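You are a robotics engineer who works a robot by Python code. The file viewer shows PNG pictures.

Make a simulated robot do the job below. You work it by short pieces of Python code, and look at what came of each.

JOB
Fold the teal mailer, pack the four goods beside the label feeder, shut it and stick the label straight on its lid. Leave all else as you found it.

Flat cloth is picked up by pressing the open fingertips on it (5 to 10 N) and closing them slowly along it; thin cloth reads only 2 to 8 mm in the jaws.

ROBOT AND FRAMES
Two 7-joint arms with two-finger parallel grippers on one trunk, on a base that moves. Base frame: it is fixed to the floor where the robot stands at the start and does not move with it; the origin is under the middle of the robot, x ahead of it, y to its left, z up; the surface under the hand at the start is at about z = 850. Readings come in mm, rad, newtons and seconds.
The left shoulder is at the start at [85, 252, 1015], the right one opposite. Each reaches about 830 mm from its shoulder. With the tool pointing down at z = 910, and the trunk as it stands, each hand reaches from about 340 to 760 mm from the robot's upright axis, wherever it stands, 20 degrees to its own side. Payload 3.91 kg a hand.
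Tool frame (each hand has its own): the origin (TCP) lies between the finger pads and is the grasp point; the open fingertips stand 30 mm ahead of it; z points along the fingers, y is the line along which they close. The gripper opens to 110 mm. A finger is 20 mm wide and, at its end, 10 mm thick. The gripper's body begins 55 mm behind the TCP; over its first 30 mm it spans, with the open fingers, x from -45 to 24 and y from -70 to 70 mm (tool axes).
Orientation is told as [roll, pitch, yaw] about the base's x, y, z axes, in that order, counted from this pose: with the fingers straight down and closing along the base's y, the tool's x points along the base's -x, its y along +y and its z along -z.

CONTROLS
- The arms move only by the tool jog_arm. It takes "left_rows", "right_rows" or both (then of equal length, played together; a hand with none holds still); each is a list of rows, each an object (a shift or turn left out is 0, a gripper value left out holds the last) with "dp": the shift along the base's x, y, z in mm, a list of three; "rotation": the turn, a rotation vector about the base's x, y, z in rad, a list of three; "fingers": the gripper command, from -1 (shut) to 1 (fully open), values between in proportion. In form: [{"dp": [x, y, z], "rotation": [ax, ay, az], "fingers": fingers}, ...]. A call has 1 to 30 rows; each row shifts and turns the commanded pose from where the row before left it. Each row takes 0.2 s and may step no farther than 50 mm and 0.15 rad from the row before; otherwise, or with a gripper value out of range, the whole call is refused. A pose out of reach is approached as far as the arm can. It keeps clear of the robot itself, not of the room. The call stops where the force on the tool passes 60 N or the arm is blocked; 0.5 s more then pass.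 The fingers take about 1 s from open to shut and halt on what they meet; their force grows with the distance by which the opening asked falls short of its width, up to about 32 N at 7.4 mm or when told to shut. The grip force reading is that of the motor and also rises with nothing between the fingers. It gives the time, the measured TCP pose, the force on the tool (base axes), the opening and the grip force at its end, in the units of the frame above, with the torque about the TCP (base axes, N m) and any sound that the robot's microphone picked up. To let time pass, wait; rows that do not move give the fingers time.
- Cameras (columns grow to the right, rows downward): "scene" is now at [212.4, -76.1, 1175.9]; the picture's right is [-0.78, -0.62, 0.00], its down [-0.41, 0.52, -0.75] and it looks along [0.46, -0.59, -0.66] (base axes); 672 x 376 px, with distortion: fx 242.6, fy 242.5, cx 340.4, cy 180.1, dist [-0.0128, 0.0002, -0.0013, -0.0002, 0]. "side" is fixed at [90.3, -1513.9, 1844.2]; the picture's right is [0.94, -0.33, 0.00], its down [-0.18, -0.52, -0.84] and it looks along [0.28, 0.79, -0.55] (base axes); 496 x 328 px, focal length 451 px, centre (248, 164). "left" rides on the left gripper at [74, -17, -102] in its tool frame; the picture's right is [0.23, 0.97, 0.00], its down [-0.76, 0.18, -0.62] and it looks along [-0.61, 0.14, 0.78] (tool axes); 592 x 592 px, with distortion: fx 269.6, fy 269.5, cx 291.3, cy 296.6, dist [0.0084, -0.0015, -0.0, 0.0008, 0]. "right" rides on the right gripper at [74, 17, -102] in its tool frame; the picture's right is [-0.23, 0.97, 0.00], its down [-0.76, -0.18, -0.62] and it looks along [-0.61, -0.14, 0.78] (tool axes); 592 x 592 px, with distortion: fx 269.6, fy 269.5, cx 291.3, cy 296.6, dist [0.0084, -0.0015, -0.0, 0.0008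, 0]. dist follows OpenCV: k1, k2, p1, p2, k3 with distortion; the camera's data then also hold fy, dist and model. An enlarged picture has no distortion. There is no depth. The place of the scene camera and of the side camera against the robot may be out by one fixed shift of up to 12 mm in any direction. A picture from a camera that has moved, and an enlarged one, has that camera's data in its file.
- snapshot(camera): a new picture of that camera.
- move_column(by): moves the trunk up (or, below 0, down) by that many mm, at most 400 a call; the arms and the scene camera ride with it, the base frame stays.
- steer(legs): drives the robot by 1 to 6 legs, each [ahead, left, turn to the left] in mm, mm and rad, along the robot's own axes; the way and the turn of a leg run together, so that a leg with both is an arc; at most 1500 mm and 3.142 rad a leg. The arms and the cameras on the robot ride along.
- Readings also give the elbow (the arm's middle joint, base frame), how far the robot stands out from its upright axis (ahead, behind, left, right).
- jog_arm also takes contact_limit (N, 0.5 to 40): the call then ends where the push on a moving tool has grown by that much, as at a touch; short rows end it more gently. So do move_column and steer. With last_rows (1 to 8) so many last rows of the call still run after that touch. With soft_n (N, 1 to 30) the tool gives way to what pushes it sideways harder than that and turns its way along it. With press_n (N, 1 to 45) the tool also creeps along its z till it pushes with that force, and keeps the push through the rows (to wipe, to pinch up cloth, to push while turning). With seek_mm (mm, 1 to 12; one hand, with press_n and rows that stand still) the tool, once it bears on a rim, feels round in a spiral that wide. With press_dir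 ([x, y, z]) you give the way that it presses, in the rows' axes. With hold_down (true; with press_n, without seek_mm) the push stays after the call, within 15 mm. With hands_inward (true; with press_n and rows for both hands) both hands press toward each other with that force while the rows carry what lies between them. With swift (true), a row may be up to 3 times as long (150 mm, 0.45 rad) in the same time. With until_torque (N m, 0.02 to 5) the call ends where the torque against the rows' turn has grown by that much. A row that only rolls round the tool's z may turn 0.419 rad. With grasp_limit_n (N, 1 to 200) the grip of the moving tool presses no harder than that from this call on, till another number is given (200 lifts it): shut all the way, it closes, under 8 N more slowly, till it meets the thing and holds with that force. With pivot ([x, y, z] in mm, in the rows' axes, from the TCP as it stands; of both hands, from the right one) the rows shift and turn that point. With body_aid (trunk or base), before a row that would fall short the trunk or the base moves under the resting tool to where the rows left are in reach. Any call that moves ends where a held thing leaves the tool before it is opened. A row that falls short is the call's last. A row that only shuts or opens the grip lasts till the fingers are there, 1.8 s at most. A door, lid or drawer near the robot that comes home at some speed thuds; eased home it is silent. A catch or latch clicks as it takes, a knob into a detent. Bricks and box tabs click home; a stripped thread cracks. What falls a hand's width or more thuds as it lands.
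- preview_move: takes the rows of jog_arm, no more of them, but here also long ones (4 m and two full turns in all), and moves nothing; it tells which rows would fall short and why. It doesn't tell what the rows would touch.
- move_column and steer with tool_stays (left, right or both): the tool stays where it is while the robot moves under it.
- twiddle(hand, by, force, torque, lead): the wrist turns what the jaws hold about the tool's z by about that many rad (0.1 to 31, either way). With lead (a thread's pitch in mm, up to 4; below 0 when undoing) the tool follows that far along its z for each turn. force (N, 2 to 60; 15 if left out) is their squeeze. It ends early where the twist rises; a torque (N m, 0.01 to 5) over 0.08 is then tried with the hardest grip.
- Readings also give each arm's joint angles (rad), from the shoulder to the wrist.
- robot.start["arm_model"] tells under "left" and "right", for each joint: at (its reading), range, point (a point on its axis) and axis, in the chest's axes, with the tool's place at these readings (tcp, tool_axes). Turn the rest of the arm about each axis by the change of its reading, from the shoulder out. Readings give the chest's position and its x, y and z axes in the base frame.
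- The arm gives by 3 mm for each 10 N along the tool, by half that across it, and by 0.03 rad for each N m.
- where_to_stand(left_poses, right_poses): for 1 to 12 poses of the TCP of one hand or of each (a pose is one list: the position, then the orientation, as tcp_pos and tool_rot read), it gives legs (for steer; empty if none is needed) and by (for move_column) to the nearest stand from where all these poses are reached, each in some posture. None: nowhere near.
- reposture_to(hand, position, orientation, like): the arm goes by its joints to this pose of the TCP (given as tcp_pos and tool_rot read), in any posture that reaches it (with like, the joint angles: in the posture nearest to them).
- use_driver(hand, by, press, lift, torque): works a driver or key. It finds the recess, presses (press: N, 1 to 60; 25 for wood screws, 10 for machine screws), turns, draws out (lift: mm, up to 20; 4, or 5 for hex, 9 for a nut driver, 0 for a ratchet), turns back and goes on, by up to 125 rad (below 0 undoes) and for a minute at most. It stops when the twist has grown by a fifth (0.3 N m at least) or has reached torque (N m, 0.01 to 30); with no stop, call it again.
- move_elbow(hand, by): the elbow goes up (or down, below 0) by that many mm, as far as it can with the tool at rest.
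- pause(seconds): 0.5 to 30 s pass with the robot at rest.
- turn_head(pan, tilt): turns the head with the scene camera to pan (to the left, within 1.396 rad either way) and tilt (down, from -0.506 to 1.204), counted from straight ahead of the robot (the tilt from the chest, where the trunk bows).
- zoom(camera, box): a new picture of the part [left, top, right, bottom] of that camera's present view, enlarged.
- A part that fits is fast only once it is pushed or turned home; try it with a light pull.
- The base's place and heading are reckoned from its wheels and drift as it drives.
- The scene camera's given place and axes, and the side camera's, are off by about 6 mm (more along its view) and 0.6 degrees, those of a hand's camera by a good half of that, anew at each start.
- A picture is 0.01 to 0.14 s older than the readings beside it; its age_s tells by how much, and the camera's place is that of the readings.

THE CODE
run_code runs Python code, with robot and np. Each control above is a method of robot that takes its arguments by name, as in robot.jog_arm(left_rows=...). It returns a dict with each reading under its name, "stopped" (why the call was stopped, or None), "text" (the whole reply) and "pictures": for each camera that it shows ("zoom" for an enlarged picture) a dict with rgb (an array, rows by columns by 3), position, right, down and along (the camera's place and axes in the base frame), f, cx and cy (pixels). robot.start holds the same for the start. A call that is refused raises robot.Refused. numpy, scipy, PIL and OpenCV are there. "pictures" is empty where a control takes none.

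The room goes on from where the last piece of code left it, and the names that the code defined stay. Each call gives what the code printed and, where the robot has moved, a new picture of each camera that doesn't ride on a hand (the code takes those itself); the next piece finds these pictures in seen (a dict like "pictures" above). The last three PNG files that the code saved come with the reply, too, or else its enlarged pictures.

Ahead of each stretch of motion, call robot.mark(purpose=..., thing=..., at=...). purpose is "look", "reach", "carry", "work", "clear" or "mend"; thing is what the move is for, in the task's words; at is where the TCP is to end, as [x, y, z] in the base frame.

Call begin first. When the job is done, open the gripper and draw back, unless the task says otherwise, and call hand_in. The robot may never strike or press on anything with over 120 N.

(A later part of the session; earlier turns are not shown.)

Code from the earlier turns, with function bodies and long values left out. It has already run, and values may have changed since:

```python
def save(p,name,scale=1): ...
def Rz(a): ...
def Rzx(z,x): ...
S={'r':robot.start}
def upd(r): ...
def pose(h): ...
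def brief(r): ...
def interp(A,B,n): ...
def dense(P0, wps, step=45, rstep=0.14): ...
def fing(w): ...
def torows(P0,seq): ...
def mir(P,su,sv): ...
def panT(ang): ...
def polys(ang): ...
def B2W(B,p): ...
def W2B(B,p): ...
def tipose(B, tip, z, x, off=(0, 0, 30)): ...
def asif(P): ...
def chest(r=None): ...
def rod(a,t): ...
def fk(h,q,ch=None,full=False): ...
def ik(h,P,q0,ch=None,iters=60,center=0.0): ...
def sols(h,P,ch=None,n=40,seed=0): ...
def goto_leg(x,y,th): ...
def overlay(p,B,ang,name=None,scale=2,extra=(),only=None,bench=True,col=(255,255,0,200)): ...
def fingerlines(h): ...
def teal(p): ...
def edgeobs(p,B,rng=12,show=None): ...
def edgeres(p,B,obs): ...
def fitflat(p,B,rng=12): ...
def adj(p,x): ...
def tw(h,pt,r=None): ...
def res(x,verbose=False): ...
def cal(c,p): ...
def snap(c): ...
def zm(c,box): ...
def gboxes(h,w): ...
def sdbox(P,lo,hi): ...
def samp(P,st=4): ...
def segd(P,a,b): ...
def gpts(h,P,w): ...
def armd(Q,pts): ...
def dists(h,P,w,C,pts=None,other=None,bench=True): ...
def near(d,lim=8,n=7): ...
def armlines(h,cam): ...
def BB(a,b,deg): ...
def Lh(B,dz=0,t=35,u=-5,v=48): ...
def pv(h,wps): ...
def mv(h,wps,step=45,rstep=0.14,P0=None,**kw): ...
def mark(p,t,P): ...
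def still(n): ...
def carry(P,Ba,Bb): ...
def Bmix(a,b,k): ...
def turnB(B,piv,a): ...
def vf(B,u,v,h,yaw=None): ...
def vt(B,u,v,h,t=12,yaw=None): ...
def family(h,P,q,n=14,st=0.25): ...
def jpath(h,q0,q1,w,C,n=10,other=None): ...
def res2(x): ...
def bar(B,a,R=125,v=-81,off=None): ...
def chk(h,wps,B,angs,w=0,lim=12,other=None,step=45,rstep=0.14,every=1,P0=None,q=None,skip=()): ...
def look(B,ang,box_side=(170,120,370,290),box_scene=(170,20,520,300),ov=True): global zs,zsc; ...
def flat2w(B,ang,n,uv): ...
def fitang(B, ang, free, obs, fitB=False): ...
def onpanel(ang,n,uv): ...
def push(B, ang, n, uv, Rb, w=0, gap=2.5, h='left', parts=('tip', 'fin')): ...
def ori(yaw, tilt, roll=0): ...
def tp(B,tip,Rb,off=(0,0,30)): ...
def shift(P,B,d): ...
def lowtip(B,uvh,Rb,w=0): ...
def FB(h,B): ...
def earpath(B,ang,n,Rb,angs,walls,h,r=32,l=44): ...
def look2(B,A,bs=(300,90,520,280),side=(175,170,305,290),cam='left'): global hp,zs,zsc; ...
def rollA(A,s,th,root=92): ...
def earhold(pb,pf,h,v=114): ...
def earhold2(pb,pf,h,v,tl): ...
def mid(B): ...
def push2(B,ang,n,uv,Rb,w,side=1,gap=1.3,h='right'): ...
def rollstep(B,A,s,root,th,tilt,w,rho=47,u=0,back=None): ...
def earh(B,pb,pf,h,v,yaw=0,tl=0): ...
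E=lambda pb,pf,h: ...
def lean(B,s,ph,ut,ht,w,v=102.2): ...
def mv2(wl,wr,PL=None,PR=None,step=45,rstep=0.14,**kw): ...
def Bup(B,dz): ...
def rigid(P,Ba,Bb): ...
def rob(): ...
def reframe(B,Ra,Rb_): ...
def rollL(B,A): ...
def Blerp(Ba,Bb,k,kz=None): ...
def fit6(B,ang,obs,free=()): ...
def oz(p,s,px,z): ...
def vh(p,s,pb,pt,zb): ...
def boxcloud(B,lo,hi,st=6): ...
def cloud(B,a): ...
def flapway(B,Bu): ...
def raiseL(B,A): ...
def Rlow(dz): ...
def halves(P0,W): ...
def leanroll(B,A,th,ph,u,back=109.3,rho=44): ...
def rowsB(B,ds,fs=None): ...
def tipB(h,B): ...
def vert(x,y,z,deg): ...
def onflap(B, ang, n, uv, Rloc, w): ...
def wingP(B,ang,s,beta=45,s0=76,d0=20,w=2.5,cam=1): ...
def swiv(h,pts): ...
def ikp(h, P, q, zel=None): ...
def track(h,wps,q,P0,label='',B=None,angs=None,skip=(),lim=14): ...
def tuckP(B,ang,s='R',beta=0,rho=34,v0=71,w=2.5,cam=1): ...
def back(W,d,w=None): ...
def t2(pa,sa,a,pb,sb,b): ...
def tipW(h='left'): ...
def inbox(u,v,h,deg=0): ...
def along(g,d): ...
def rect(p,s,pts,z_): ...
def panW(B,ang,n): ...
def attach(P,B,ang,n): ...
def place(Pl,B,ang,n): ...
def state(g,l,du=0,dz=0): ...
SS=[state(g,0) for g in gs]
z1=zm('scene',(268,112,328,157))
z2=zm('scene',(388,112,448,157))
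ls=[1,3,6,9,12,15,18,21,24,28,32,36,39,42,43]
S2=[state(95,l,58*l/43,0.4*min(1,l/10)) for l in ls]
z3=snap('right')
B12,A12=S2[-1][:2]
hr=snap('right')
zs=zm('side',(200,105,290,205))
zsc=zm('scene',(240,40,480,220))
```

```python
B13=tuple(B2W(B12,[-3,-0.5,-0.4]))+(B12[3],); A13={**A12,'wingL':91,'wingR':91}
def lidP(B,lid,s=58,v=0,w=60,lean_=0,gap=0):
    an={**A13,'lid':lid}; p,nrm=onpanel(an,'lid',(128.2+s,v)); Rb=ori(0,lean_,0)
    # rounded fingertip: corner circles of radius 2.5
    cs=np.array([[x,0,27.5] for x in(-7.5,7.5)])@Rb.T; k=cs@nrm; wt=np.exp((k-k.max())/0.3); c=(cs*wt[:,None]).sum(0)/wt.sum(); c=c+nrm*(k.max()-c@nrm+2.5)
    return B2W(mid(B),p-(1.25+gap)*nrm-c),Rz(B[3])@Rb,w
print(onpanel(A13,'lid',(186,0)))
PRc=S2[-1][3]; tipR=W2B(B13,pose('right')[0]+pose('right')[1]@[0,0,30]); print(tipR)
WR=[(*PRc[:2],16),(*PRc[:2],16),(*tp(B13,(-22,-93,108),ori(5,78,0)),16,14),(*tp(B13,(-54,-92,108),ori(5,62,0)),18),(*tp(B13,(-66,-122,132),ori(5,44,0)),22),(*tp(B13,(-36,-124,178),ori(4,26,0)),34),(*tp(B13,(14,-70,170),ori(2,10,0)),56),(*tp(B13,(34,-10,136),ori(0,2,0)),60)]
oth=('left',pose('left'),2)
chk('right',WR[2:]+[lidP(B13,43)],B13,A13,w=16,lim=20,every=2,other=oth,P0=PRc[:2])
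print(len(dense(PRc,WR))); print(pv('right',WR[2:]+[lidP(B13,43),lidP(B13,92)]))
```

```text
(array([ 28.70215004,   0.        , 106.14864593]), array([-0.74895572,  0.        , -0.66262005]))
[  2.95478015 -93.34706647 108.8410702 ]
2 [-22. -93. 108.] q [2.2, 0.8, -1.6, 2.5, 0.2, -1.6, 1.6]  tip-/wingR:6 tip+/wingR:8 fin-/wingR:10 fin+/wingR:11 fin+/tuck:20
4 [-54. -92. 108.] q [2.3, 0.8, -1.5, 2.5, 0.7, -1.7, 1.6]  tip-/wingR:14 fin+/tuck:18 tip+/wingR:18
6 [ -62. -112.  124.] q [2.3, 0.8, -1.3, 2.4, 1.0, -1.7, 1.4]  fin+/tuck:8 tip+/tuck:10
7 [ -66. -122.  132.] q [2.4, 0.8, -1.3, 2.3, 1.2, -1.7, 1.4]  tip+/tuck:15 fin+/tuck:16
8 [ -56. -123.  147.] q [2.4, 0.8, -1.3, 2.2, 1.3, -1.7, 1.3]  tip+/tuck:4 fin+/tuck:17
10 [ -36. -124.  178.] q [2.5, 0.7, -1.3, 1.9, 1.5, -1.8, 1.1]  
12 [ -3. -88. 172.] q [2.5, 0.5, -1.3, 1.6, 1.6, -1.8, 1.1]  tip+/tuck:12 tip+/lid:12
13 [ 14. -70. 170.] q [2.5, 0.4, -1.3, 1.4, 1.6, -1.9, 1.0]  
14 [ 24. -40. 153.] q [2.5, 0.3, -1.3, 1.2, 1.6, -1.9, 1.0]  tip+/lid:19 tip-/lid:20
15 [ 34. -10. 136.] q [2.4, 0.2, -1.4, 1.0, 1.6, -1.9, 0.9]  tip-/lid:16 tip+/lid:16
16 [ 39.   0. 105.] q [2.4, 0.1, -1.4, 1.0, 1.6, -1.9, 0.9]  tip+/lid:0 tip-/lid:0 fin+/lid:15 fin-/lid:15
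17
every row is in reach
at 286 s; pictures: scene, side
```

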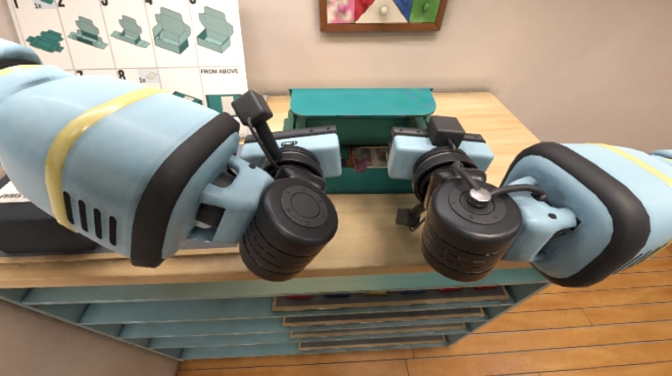

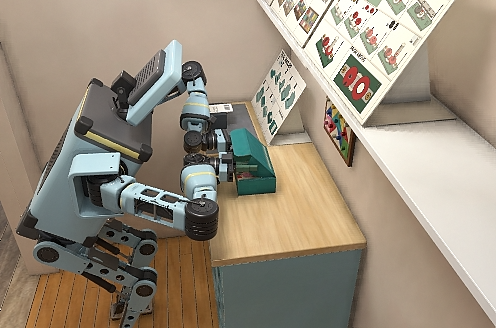

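```python
look2(B13,A13)
for w in WR: print(W2B(B13,w[0]+w[1]@[0,0,30]).round(1), (Rz(B13[3]).T@w[1][:,2]).round(2),(Rz(B13[3]).T@w[1][:,0]).round(2), w[2:])
tipB('left',B13); tipB('right',B13)
```

```text
[  3.4 -93.6 106.4] [ 1.   -0.06 -0.07] [-0.07  0.06 -1.  ] (16,)
[  3.4 -93.6 106.4] [ 1.   -0.06 -0.07] [-0.07  0.06 -1.  ] (16,)
[-22. -93. 108.] [ 0.97  0.09 -0.21] [-0.21 -0.02 -0.98] (16, 14)
[-54. -92. 108.] [ 0.88  0.08 -0.47] [-0.47 -0.04 -0.88] (18,)
[ -66. -122.  132.] [ 0.69  0.06 -0.72] [-0.72 -0.06 -0.69] (22,)
[ -36. -124.  178.] [ 0.44  0.03 -0.9 ] [-0.9  -0.06 -0.44] (34,)
[ 14. -70. 170.] [ 0.17  0.01 -0.98] [-0.98 -0.03 -0.17] (56,)
[ 34. -10. 136.] [ 0.03 -0.   -1.  ] [-1.   -0.   -0.03] (60,)
left tip [  4.6  97.1 108.9] palm edge [-78.8  92.4 137.2] F [-0.3  3.1 -0.2] T [-0.02  0.04  0.07] w 2.0
right tip [  3.  -93.3 108.8] palm edge [-83.  -86.1  90.7] F [-1.  -3.6  3.4] T [ 0.05 -0.04 -0.11] w 2.2
at 286 s; pictures: a.png, b.png, c.png
```

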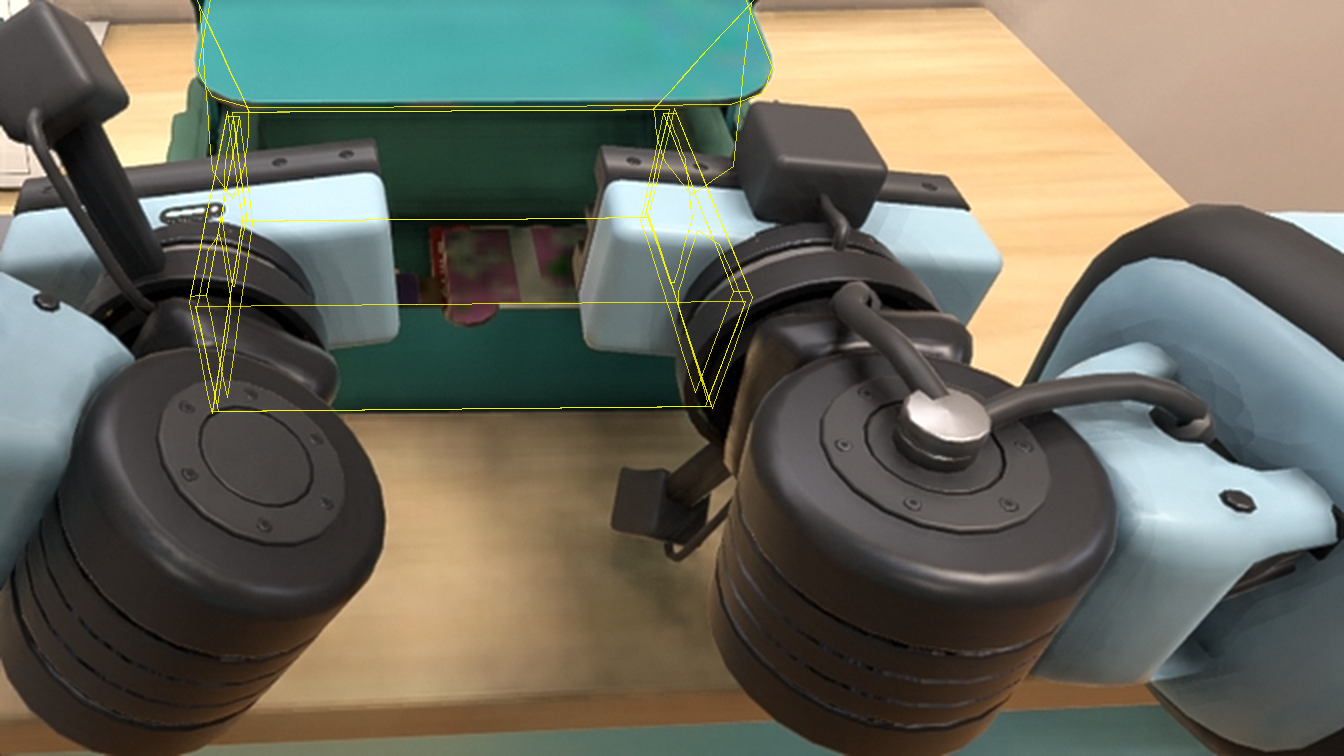

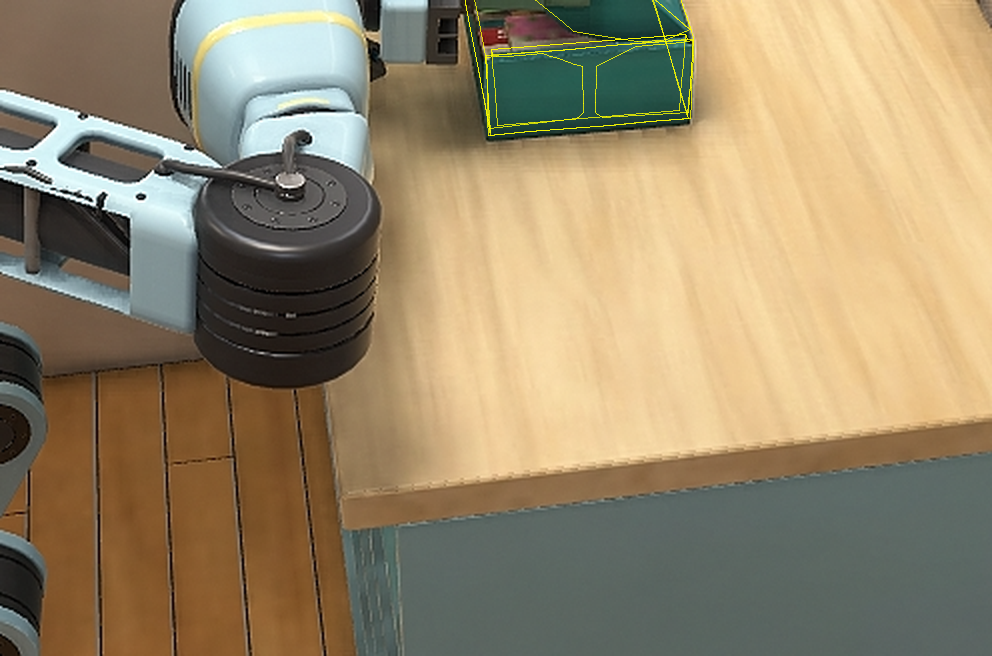

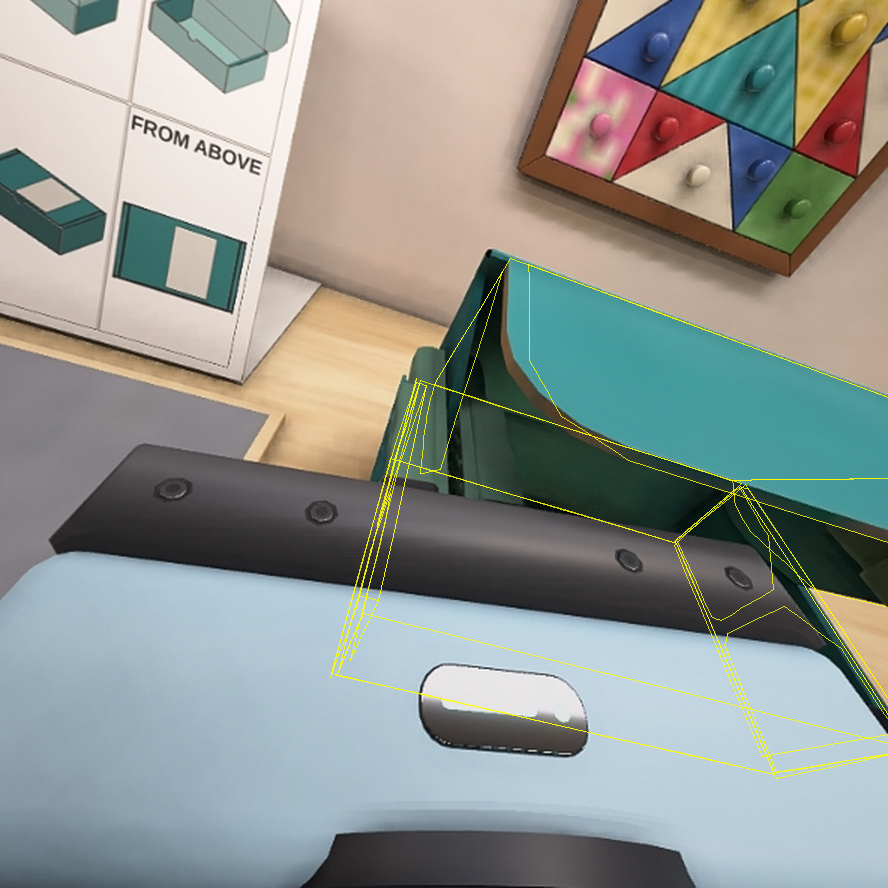

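```python
def shiftB(W,d,B=None):
    B=B or B13; return (W[0]+Rz(B[3])@np.array(d,float),)+tuple(W[1:])
WR2=list(WR); WR2[3]=shiftB(WR[3],(-2,-2,-1)); WR2[4]=shiftB(WR[4],(-3,-12,-2)); WR2[5]=shiftB(WR[5],(0,-11,4)); WR2[6]=shiftB(WR[6],(0,-4,4))
print(len(dense(PRc[:2],WR2)))
q=chk('right',WR2,B13,A13,w=2,lim=14,P0=PRc[:2])
print(pv('right',WR2))
```

```text
17
1 [  3. -94. 106.] q [2.1, 0.7, -1.7, 2.3, -0.0, -1.8, 1.7]  fin-/wingR:4 tip-/wingR:4 tip+/wingR:9 tip+/lid:10 body/tuck:10 fin+/wingR:11
2 [  3. -94. 106.] q [2.1, 0.7, -1.7, 2.3, -0.0, -1.8, 1.7]  fin-/wingR:4 tip-/wingR:4 tip+/wingR:9 tip+/lid:10 body/tuck:10 fin+/wingR:11
3 [ -9. -93. 107.] q [2.2, 0.7, -1.6, 2.4, 0.1, -1.7, 1.7]  tip-/wingR:6 fin-/wingR:6 fin+/wingR:9 tip+/wingR:9
4 [-22. -93. 108.] q [2.2, 0.8, -1.6, 2.5, 0.2, -1.6, 1.6]  tip-/wingR:6 tip+/wingR:8 fin-/wingR:10 fin+/wingR:11
5 [-39. -93. 107.] q [2.2, 0.8, -1.5, 2.5, 0.4, -1.7, 1.6]  tip-/wingR:7 tip+/wingR:10
6 [-56. -94. 107.] q [2.3, 0.8, -1.5, 2.5, 0.7, -1.7, 1.6]  
7 [ -60. -107.  114.] q [2.3, 0.8, -1.4, 2.5, 0.9, -1.7, 1.5]  
8 [ -64. -121.  122.] q [2.3, 0.9, -1.3, 2.4, 1.0, -1.6, 1.4]  
9 [ -69. -134.  130.] q [2.4, 0.9, -1.3, 2.4, 1.2, -1.7, 1.4]  
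10 [ -58. -134.  147.] q [2.4, 0.8, -1.3, 2.2, 1.3, -1.7, 1.3]  
11 [ -47. -135.  164.] q [2.5, 0.8, -1.3, 2.1, 1.4, -1.7, 1.2]  
12 [ -36. -135.  182.] q [2.5, 0.7, -1.3, 1.9, 1.5, -1.8, 1.1]  
13 [ -19. -115.  179.] q [2.5, 0.6, -1.3, 1.7, 1.6, -1.8, 1.1]  
14 [ -3. -94. 176.] q [2.5, 0.5, -1.3, 1.6, 1.6, -1.8, 1.0]  
15 [ 14. -74. 174.] q [2.5, 0.4, -1.3, 1.4, 1.6, -1.9, 1.0]  
16 [ 24. -42. 155.] q [2.5, 0.3, -1.4, 1.2, 1.6, -1.9, 1.0]  
17 [ 34. -10. 136.] q [2.4, 0.2, -1.4, 1.0, 1.6, -1.9, 0.9]  
every row is in reach
at 286 s; pictures: scene, side
```

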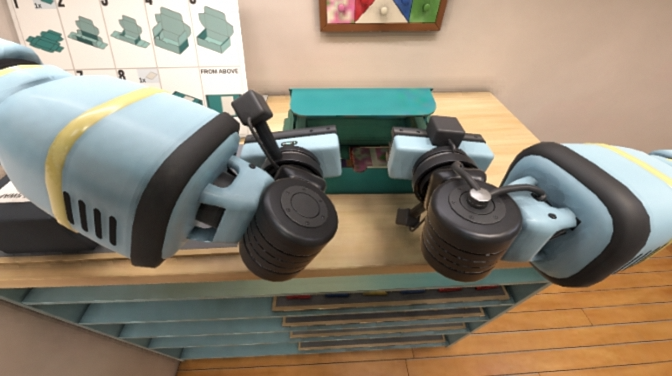

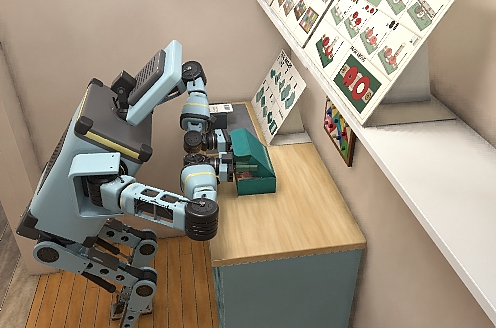

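```python
mark('reach','mailer lid',WR2[-1])
r=mv('right',WR2[:4],P0=PRc[:2]); tipB('left',B13); tipB('right',B13)
look2(B13,A13,bs=(260,70,480,230),side=(205,115,305,215),cam='right')
```

```text
t 288.3 stopped: None
  left [552.8, -100.3, 962.9] [0.858, 1.479, -2.419] F [0.1, 0.6, 2.0] T [0.01, 0.02, -0.03] w 2.0 g 32.0 el [438.8, 184.3, 1125.4] q [2.57, 0.23, -2.06, 2.15, -2.83, 1.76, 2.19]
  right [455.2, -273.3, 971.6] [-0.002, -1.09, -0.113] F [0.1, 0.1, 0.8] T [0.02, -0.04, 0.01] w 18.3 g 0.0 el [253.8, -559.9, 1036.6] q [2.25, 0.77, -1.44, 2.49, 0.65, -1.69, 1.56]
  > right joints allow a turn about the tool's z of: [2.094, -4.887]
left tip [  5.9  95.9 109.1] palm edge [-77.4  91.6 137.6] F [-0.   0.6  2. ] T [ 0.01  0.02 -0.03] w 2.0
right tip [-57.3 -93.2 105.7] palm edge [-143.1 -101.2  124.2] F [0.1 0.1 0.8] T [ 0.03 -0.04  0.01] w 18.3
at 288 s; pictures: scene, side, a.png, b.png, c.png
```

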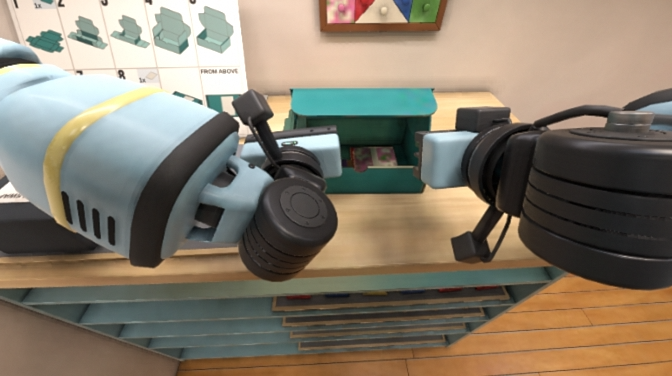

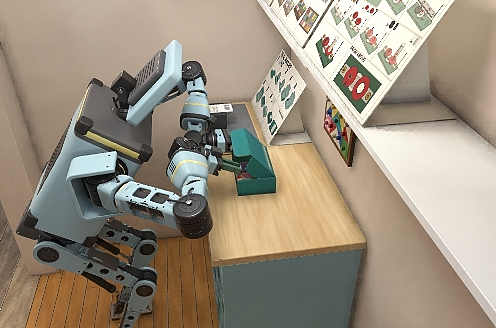

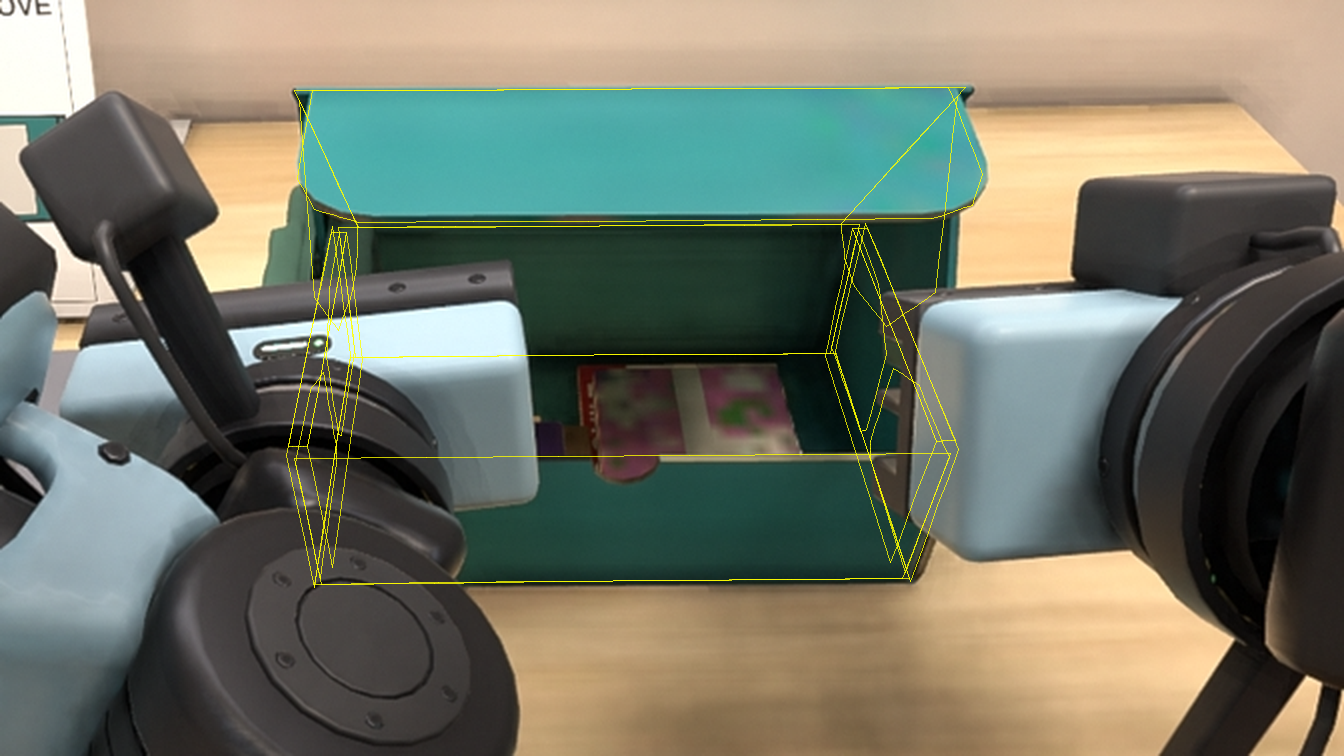

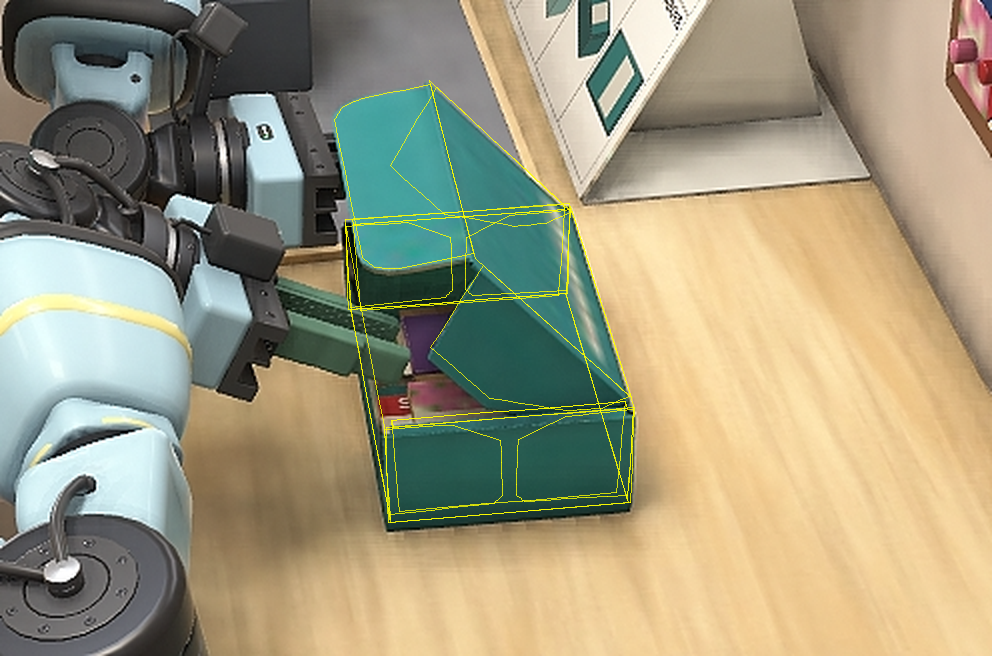

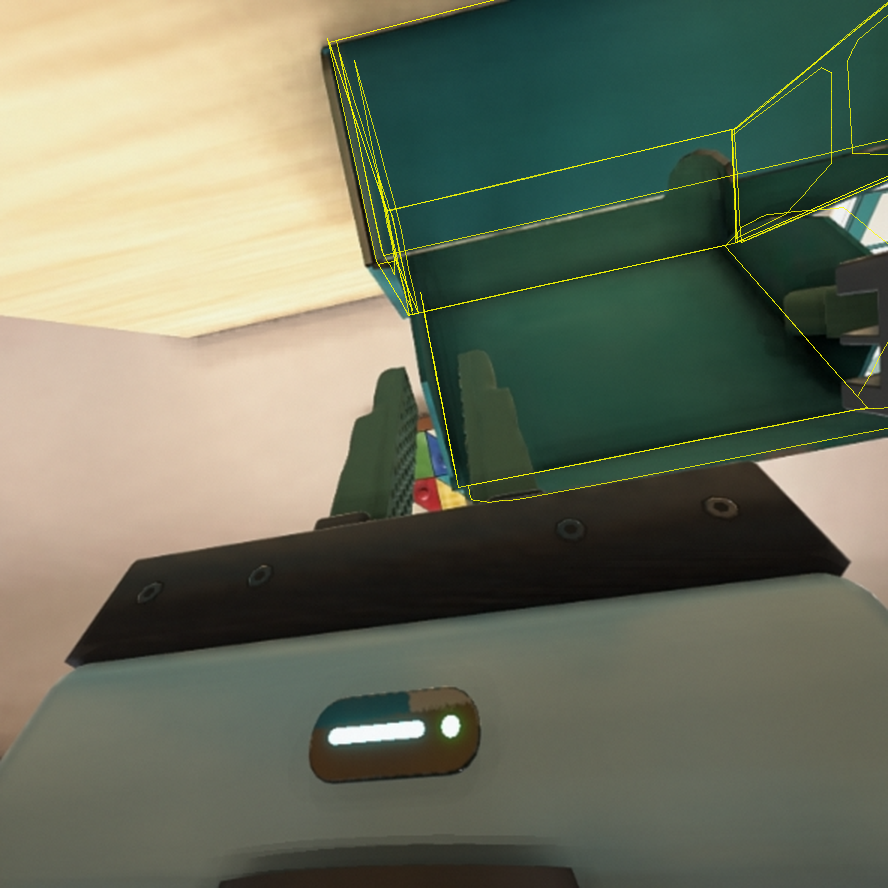

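```python
z1=zm('side',(235,160,285,200)); save(z1,'a.png',2)
z2=zm('right',(215,130,335,340)); save(z2,'b.png',1.5)
z3=zm('scene',(390,80,460,190)); save(z3,'c.png',2)
```

```text
at 288 s; pictures: a.png, b.png, c.png
```

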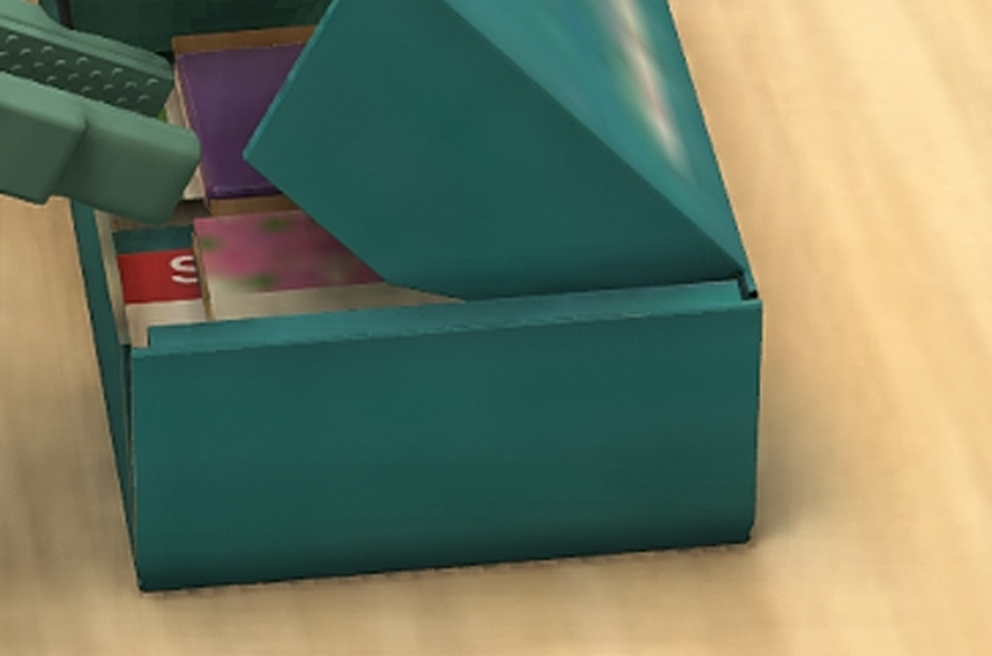

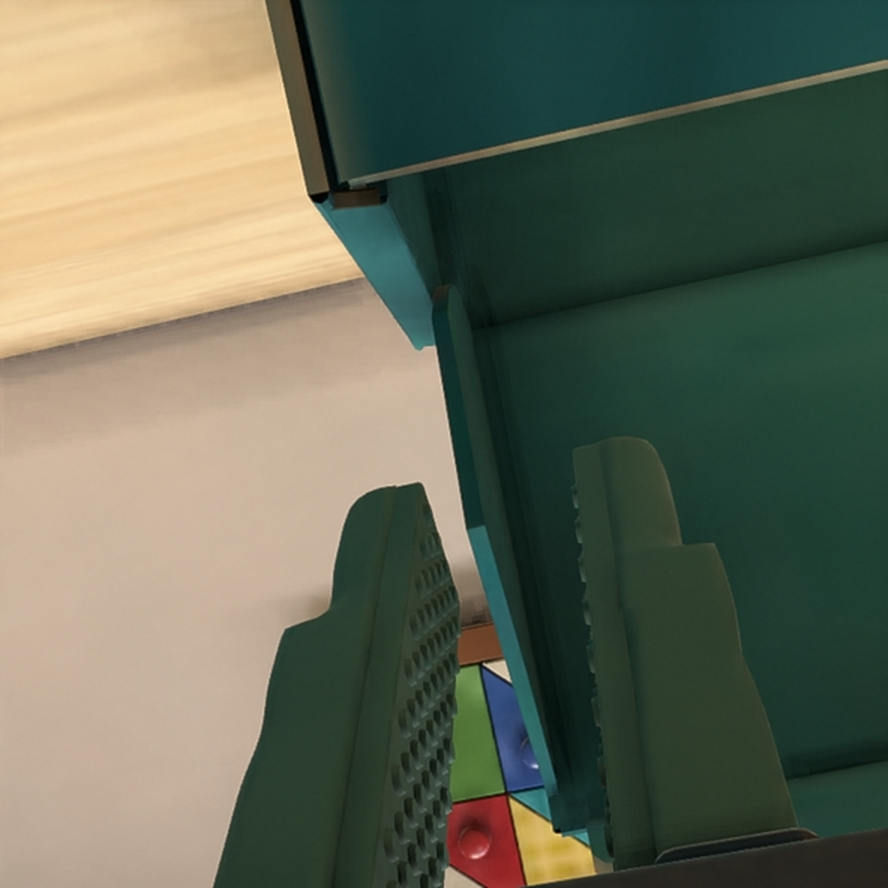

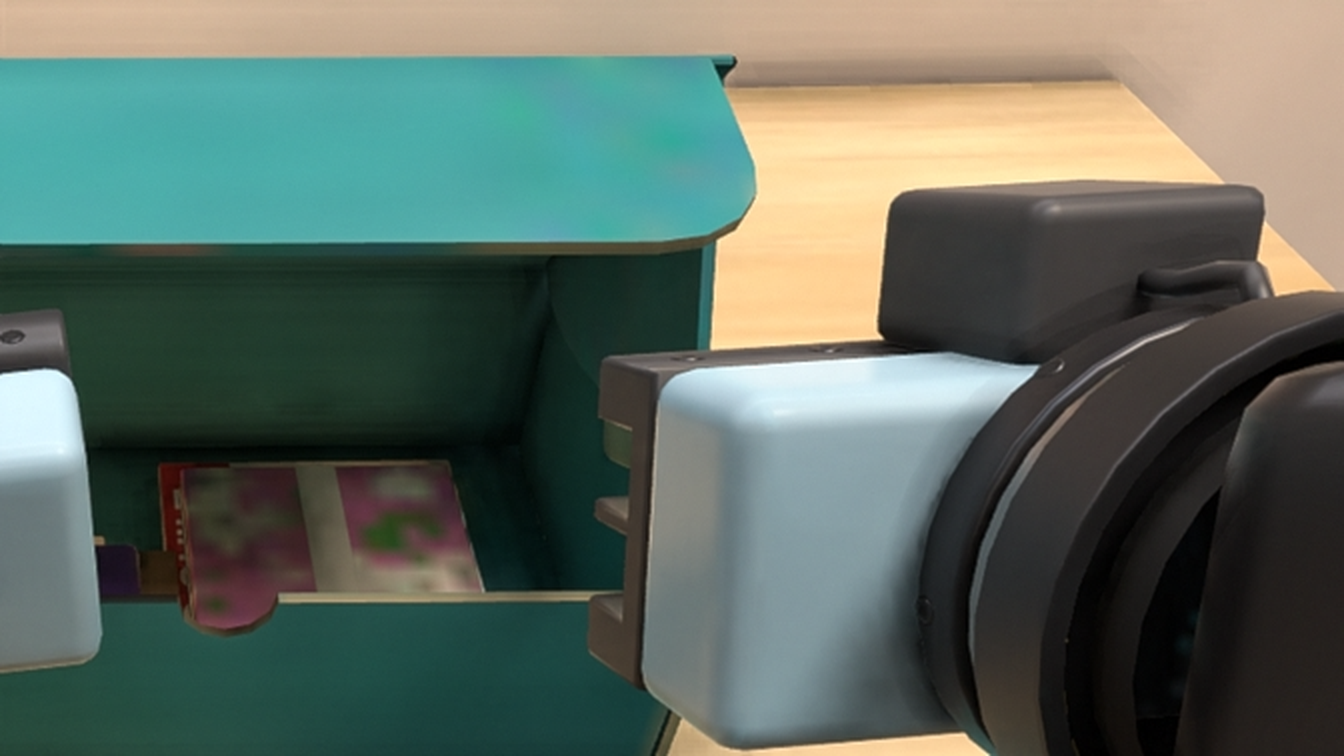

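```python
r=mv('right',WR2[4:],P0=WR2[3][:2]); tipB('left',B13); tipB('right',B13)
look2(B13,A13,bs=(260,50,480,210),side=(205,100,305,200),cam='right')
```

```text
t 291.0 stopped: None
  left [552.9, -100.5, 962.9] [0.849, 1.48, -2.425] F [0.9, 1.5, 1.2] T [0.04, -0.04, 0.01] w 2.0 g 31.8 el [440.6, 184.8, 1122.8] q [2.56, 0.23, -2.06, 2.14, -2.83, 1.76, 2.19]
  right [587.3, -212.7, 1016.8] [0.005, -0.04, -0.211] F [-0.9, -0.2, 0.7] T [-0.01, -0.03, 0.03] w 60.2 g 0.1 el [346.6, -387.7, 1106.3] q [2.44, 0.16, -1.39, 1.04, 1.66, -1.87, 0.95]
  > right joints allow a turn about the tool's z of: [2.094, -3.84]
left tip [  6.1  95.8 109.1] palm edge [-77.3  91.3 137.6] F [0.6 1.7 1.2] T [ 0.05 -0.03  0.01] w 2.0
right tip [ 34.2  -9.  134.8] palm edge [  7.3  -9.3 218.8] F [-0.8 -0.4  0.7] T [-0.   -0.03  0.03] w 60.2
at 291 s; pictures: scene, side, a.png, b.png, c.png
```

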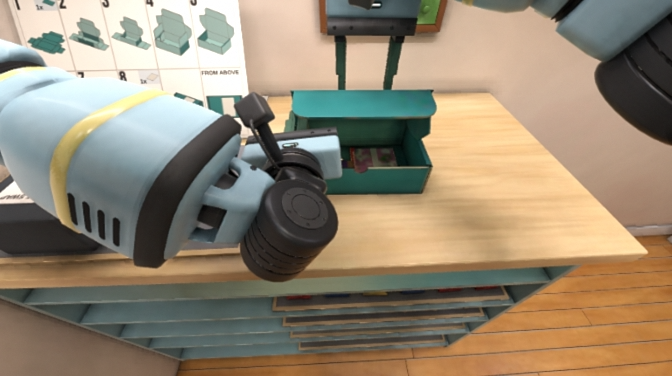

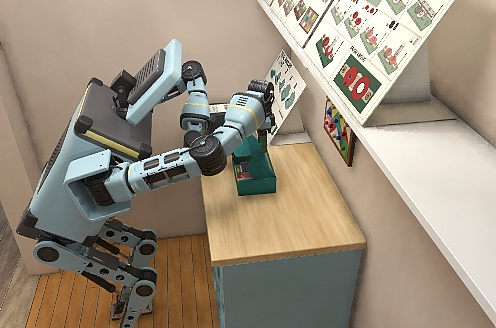

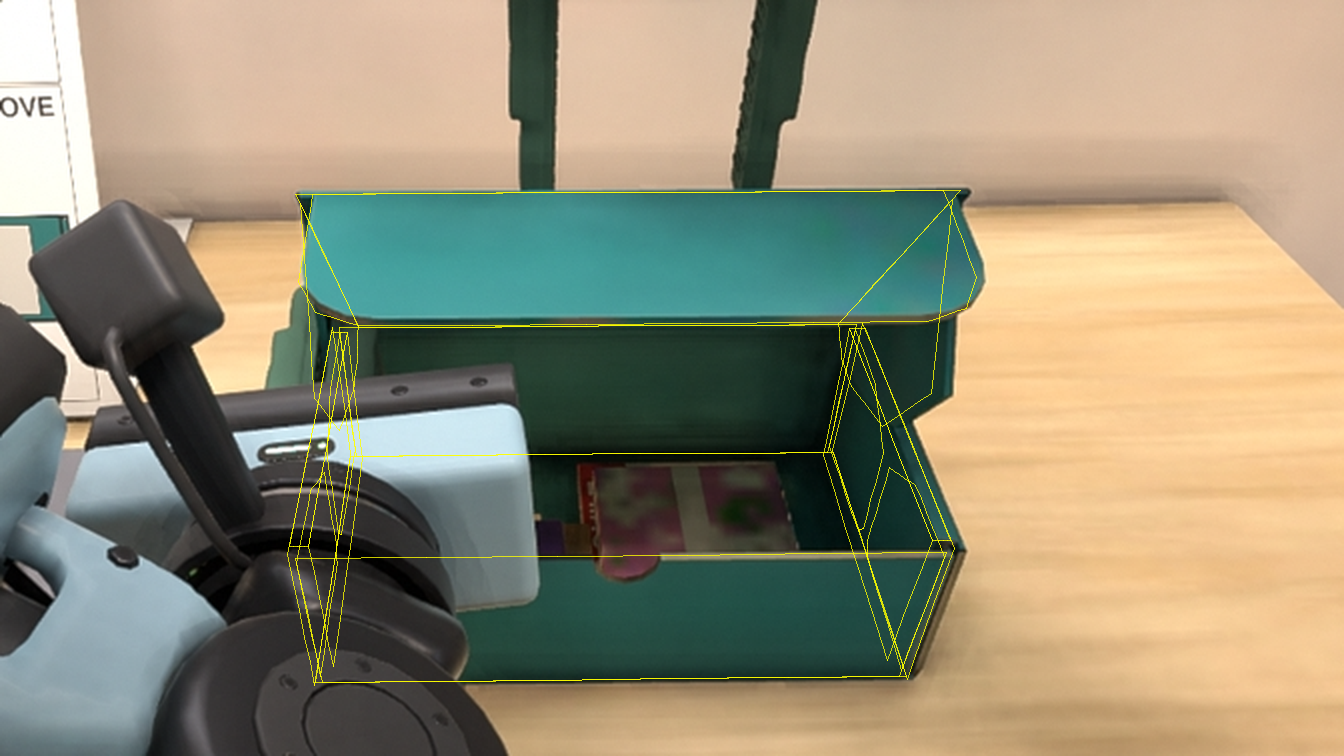

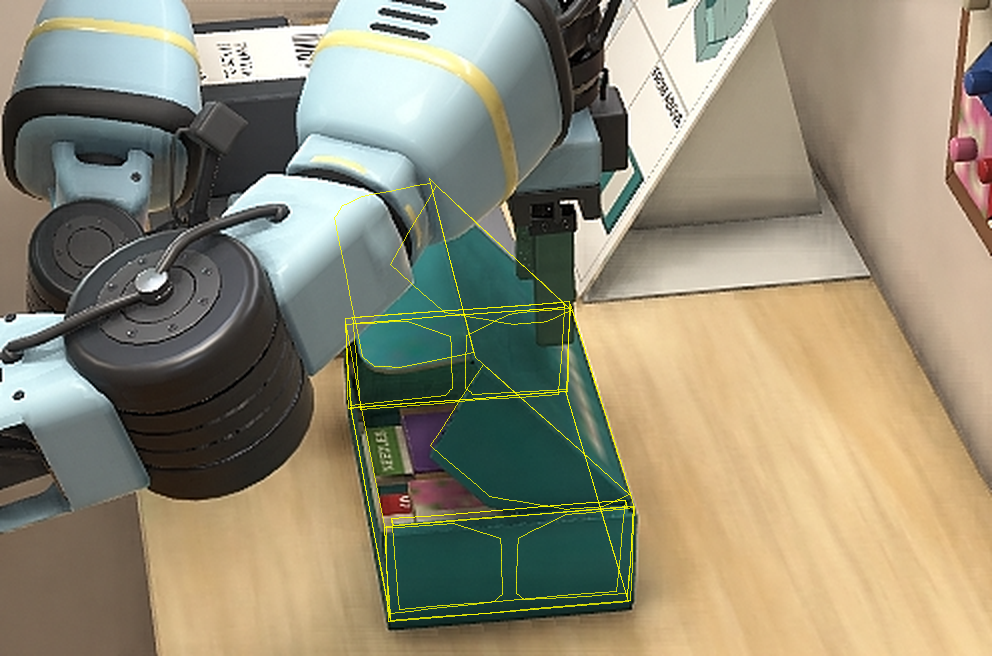

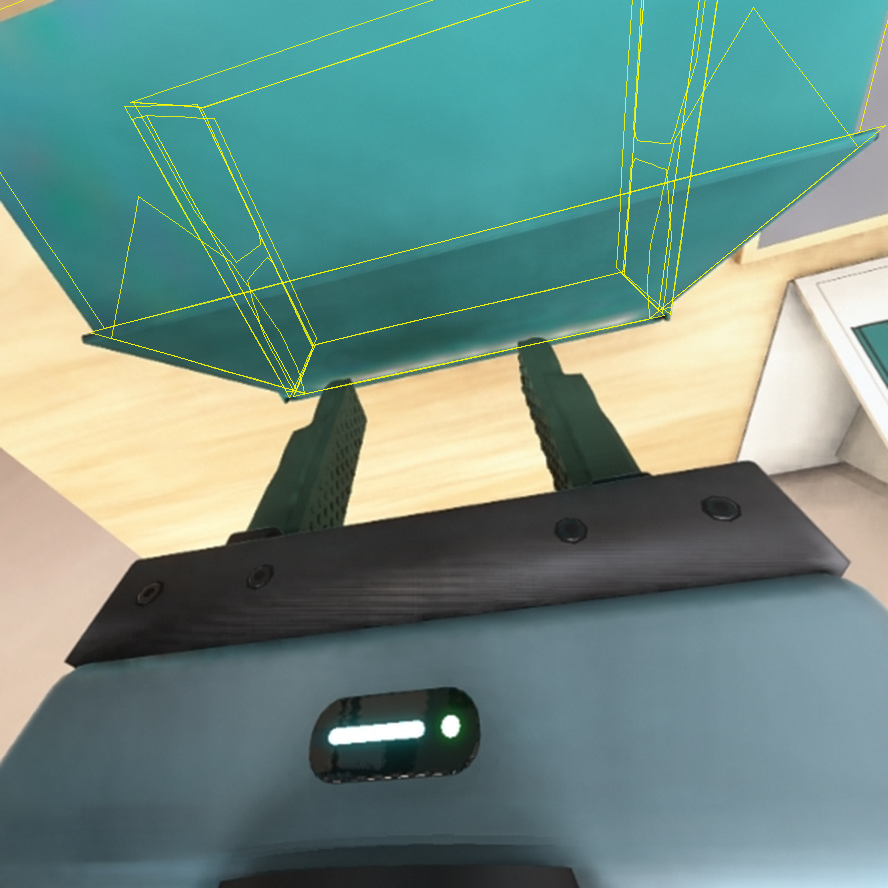

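```python
B14=(*(B2W(B13,(0.3,-1.0,0))[:2]),B13[2],B13[3])
for l in (43,50,58,70,80,91.5):
    P=lidP(B14,l); print(l,W2B(B14,P[0]+P[1]@[0,0,30]).round(1))
PLc=S2[-1][2]; print(W2B(B14,PLc[0]+PLc[1]@[0,0,30]),(Rz(B14[3]).T@PLc[1]).round(2))
for l,t in ((43,57),(43,80),(43,108),(50,108),(58,108),(62,108),(66,105),(70,100)):
    an={**A13,'lid':l,'tuck':t}
    print(l,t,'hinge',onpanel(an,'tuck',(256,0))[0].round(1),'rho36',onpanel(an,'tuck',(292,0))[0].round(1),'edge',onpanel(an,'tuck',(313,0))[0].round(1),onpanel(an,'tuck',(313,0))[1].round(2))
```

```text
43 [ 38.9   0.  105. ]
50 [ 33.6   0.  100.4]
58 [28.2 -0.  94.3]
70 [21.9  0.  83.9]
80 [18.4 -0.  74.4]
91.5 [ 9.   0.  62.9]
[  4.88869677  95.61829979 108.54453729] [[ 0.06  0.08  1.  ]
 [ 0.08 -0.99  0.07]
 [ 1.    0.07 -0.06]]
43 57 hinge [-17.7   0.  158.6] rho36 [-53.3   0.  153.2] edge [-74.1   0.  150.1] [ 0.15  0.   -0.99]
43 80 hinge [-17.7   0.  158.6] rho36 [-48.4   0.  139.8] edge [-66.3   0.  128.8] [ 0.52  0.   -0.85]
43 108 hinge [-17.7   0.  158.6] rho36 [-36.    0.  127.5] edge [-46.6   0.  109.5] [ 0.86  0.   -0.51]
50 108 hinge [-28.7   0.  147.5] rho36 [-43.1   0.  114.5] edge [-51.4   0.   95.3] [ 0.92  0.   -0.4 ]
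58 108 hinge [-39.6   0.  133.4] rho36 [-49.2   0.   98.7] edge [-54.8   0.   78.5] [ 0.96  0.   -0.27]
62 108 hinge [-44.2   0.  125.8] rho36 [-51.4   0.   90.5] edge [-55.6   0.   69.9] [ 0.98  0.   -0.2 ]
66 105 hinge [-48.3   0.  117.9] rho36 [-54.9   0.   82.5] edge [-58.7   0.   61.8] [ 0.98  0.   -0.18]
70 100 hinge [-51.9   0.  109.7] rho36 [-59.1   0.   74.4] edge [-63.3   0.   53.8] [ 0.98  0.   -0.2 ]
at 291 s; pictures: none, as the robot has not moved
```

```python
def tuckP(B,lid,tau,rc,v=5,yaw=-12,lean_=68,gap=0,roll=180):
    an={**A13,'lid':lid,'tuck':tau}; p,nrm=onpanel(an,'tuck',(256+rc,v)); Rb=ori(yaw,lean_,roll)
    cs=np.array([[x,y,-3] for x in(-7,7) for y in(-6,6)])@Rb.T; d=(cs@nrm).max()+3
    return (*tp(mid(B),p-(1.25+gap+d)*nrm,Rb),0)
AN=lambda l,t:{**A13,'lid':l,'tuck':t}
PLc=S2[-1][2]
WL=[(PLc[0],PLc[1],16),(PLc[0],PLc[1],16),
    (*tp(B14,(-22,95,108),ori(2,86,180)),16,14),
    (*tp(B14,(-58,94,108),ori(-2,80,180)),16),
    (*tp(B14,(-94,78,122),ori(-7,74,180)),10),
    (*tp(B14,(-98,45,160),ori(-11,69,180)),0),
    (*tp(B14,(-76,14,168),ori(-12,68,180)),0),
    tuckP(B14,47,57,40,gap=5)]
seqT=[(47,57,40),(48,70,40),(50,85,40),(53,98,41),(57,107,42),(62,107,42),(66,105,40),(70,102,32),(73,100,26)]
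WT=[tuckP(B14,*s) for s in seqT]
RT=[lidP(B14,s[0]) for s in seqT]
q=chk('left',WL,B14,[AN(44,57)]*4+[AN(47,57)]*4,w=2,lim=14,P0=PLc[:2],other=('right',lidP(B14,45)[:2],60))
P0=WL[-1][:2]; qr=np.array(S['r']['right_joint angles'])
for s,W,Rr in zip(seqT,WT,RT):
    print(s,end=' '); q=chk('left',[W],B14,AN(*s[:2]),w=0,lim=25,P0=P0,q=q,other=('right',Rr[:2],60)); P0=W[:2]
    ql,e,pl=ik('left',W[:2],q); qr,e2,pr=ik('right',Rr[:2],qr)
    print('   arms',np.round(W2B(B14,pl[5])),np.round(W2B(B14,pr[5])),np.round(W2B(B14,pr[3])),near(dists('right',Rr[:2],60,cloud(B14,AN(*s[:2])),pr,('left',W[:2],0)),45,5))
print(pv('left',WL+WT))
```

```text
1 [  5.  96. 109.] q [2.6, 0.2, -2.1, 2.1, -2.8, 1.8, 2.2]  fin-/wingL:5 body/tuck:5 tip-/wingL:6 tip+/lid:6 tip+/wingL:7 fin+/wingL:9
2 [  5.  96. 109.] q [2.6, 0.2, -2.1, 2.1, -2.8, 1.8, 2.2]  fin-/wingL:5 body/tuck:5 tip-/wingL:6 tip+/lid:6 tip+/wingL:7 fin+/wingL:9
3 [ -9.  95. 108.] q [2.6, 0.2, -2.1, 2.2, -2.8, 1.8, 2.2]  fin-/wingL:6 tip-/wingL:7 tip+/wingL:8 fin+/wingL:9
4 [-22.  95. 108.] q [2.6, 0.2, -2.1, 2.2, -2.8, 1.8, 2.2]  tip-/wingL:7 tip+/wingL:8 fin-/wingL:9 fin+/wingL:10
5 [-58.  94. 108.] q [2.6, 0.3, -2.0, 2.4, -2.7, 1.8, 2.1]  
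6 [-94.  78. 122.] q [2.7, 0.3, -1.9, 2.5, -2.5, 1.7, 2.1]  
7 [-96.  61. 141.] q [2.7, 0.3, -1.8, 2.4, -2.4, 1.7, 2.0]  
8 [-98.  45. 160.] q [2.7, 0.3, -1.7, 2.4, -2.3, 1.6, 1.9]  
9 [-76.  14. 168.] q [2.7, 0.2, -1.7, 2.2, -2.3, 1.5, 1.9]  
10 [-66.   5. 156.] q [2.7, 0.2, -1.7, 2.2, -2.4, 1.5, 1.9]  tip-/tuck:4 tip+/tuck:5
(47, 57, 40) 1 [-65.   5. 151.] q [2.7, 0.2, -1.7, 2.2, -2.4, 1.5, 1.9]  tip-/tuck:-0 tip+/tuck:-0 fin-/tuck:13 fin+/tuck:16
   arms [-265.   47.  233.] [ 36.   0. 322.] [-161. -222.  237.] tip+/lid:0 tip-/lid:0 fin-/lid:16 fin+/lid:16 tip+/back:45
(48, 70, 40) 1 [-65.   5. 138.] q [2.7, 0.2, -1.8, 2.2, -2.4, 1.5, 1.9]  tip+/tuck:-0 tip-/tuck:-0 fin-/tuck:17 fin+/tuck:19
   arms [-264.   47.  221.] [ 35.   0. 322.] [-161. -223.  237.] tip+/lid:0 tip-/lid:0 fin-/lid:17 fin+/lid:17 tip+/back:45
(50, 85, 40) 1 [-61.   5. 123.] q [2.6, 0.2, -1.8, 2.2, -2.4, 1.5, 1.9]  tip-/tuck:-0 tip+/tuck:1 fin-/tuck:20 fin+/tuck:23
   arms [-261.   47.  205.] [ 34.   0. 320.] [-161. -224.  236.] tip+/lid:0 tip-/lid:0 fin+/lid:17 fin-/lid:17 tip-/back:44
(53, 98, 41) 1 [-57.   5. 108.] q [2.6, 0.2, -1.8, 2.2, -2.5, 1.5, 2.0]  tip-/tuck:0 tip+/tuck:1 fin-/tuck:23
   arms [-256.   47.  190.] [ 31.   0. 318.] [-161. -227.  235.] tip+/lid:0 tip-/lid:0 fin-/lid:18 fin+/lid:18 tip-/back:44
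(57, 107, 42) 1 [-54.   5.  95.] q [2.6, 0.2, -1.9, 2.2, -2.5, 1.5, 2.0]  tip-/tuck:0 tip+/tuck:2 fin-/tuck:23 tip+/front:25
   arms [-253.   47.  177.] [ 29.   0. 315.] [-160. -230.  233.] tip+/lid:0 tip-/lid:0 fin-/lid:19 fin+/lid:19 tip-/back:43
(62, 107, 42) 1 [-57.   5.  84.] q [2.6, 0.2, -1.9, 2.2, -2.5, 1.5, 2.0]  tip-/tuck:1 tip+/tuck:2 tip+/front:14 tip-/front:14 fin-/tuck:23 fin-/front:25
   arms [-256.   47.  167.] [ 26.   0. 311.] [-160. -233.  230.] tip+/lid:0 tip-/lid:0 fin+/lid:21 fin-/lid:21 tip-/back:42
(66, 105, 40) 1 [-59.   5.  78.] q [2.6, 0.2, -1.9, 2.2, -2.6, 1.5, 2.0]  tip-/tuck:0 tip+/tuck:2 tip+/front:7 tip-/front:8 fin-/front:21 fin-/tuck:23
   arms [-259.   47.  160.] [ 24.   0. 307.] [-160. -235.  228.] tip+/lid:0 tip-/lid:0 fin+/lid:21 fin-/lid:21 tip-/back:41
(70, 102, 32) 1 [-61.   5.  78.] q [2.6, 0.2, -1.9, 2.2, -2.6, 1.5, 2.0]  tip-/tuck:0 tip+/tuck:2 tip+/front:6 tip-/front:6 fin-/front:22 fin-/tuck:22
   arms [-261.   47.  160.] [ 22.   0. 304.] [-160. -237.  226.] tip+/lid:0 tip-/lid:0 fin+/lid:22 fin-/lid:22 tip-/back:41
(73, 100, 26) 1 [-62.   5.  77.] q [2.6, 0.2, -1.9, 2.2, -2.6, 1.5, 2.0]  tip-/tuck:1 tip+/tuck:2 tip+/front:5 tip-/front:6 tip-/lid:17 tip+/lid:17
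   arms [-262.   47.  159.] [ 21.   0. 301.] [-159. -239.  225.] tip+/lid:0 tip-/lid:0 fin+/lid:23 fin-/lid:23 tip-/back:41
every row is in reach
at 291 s; pictures: scene, side
```

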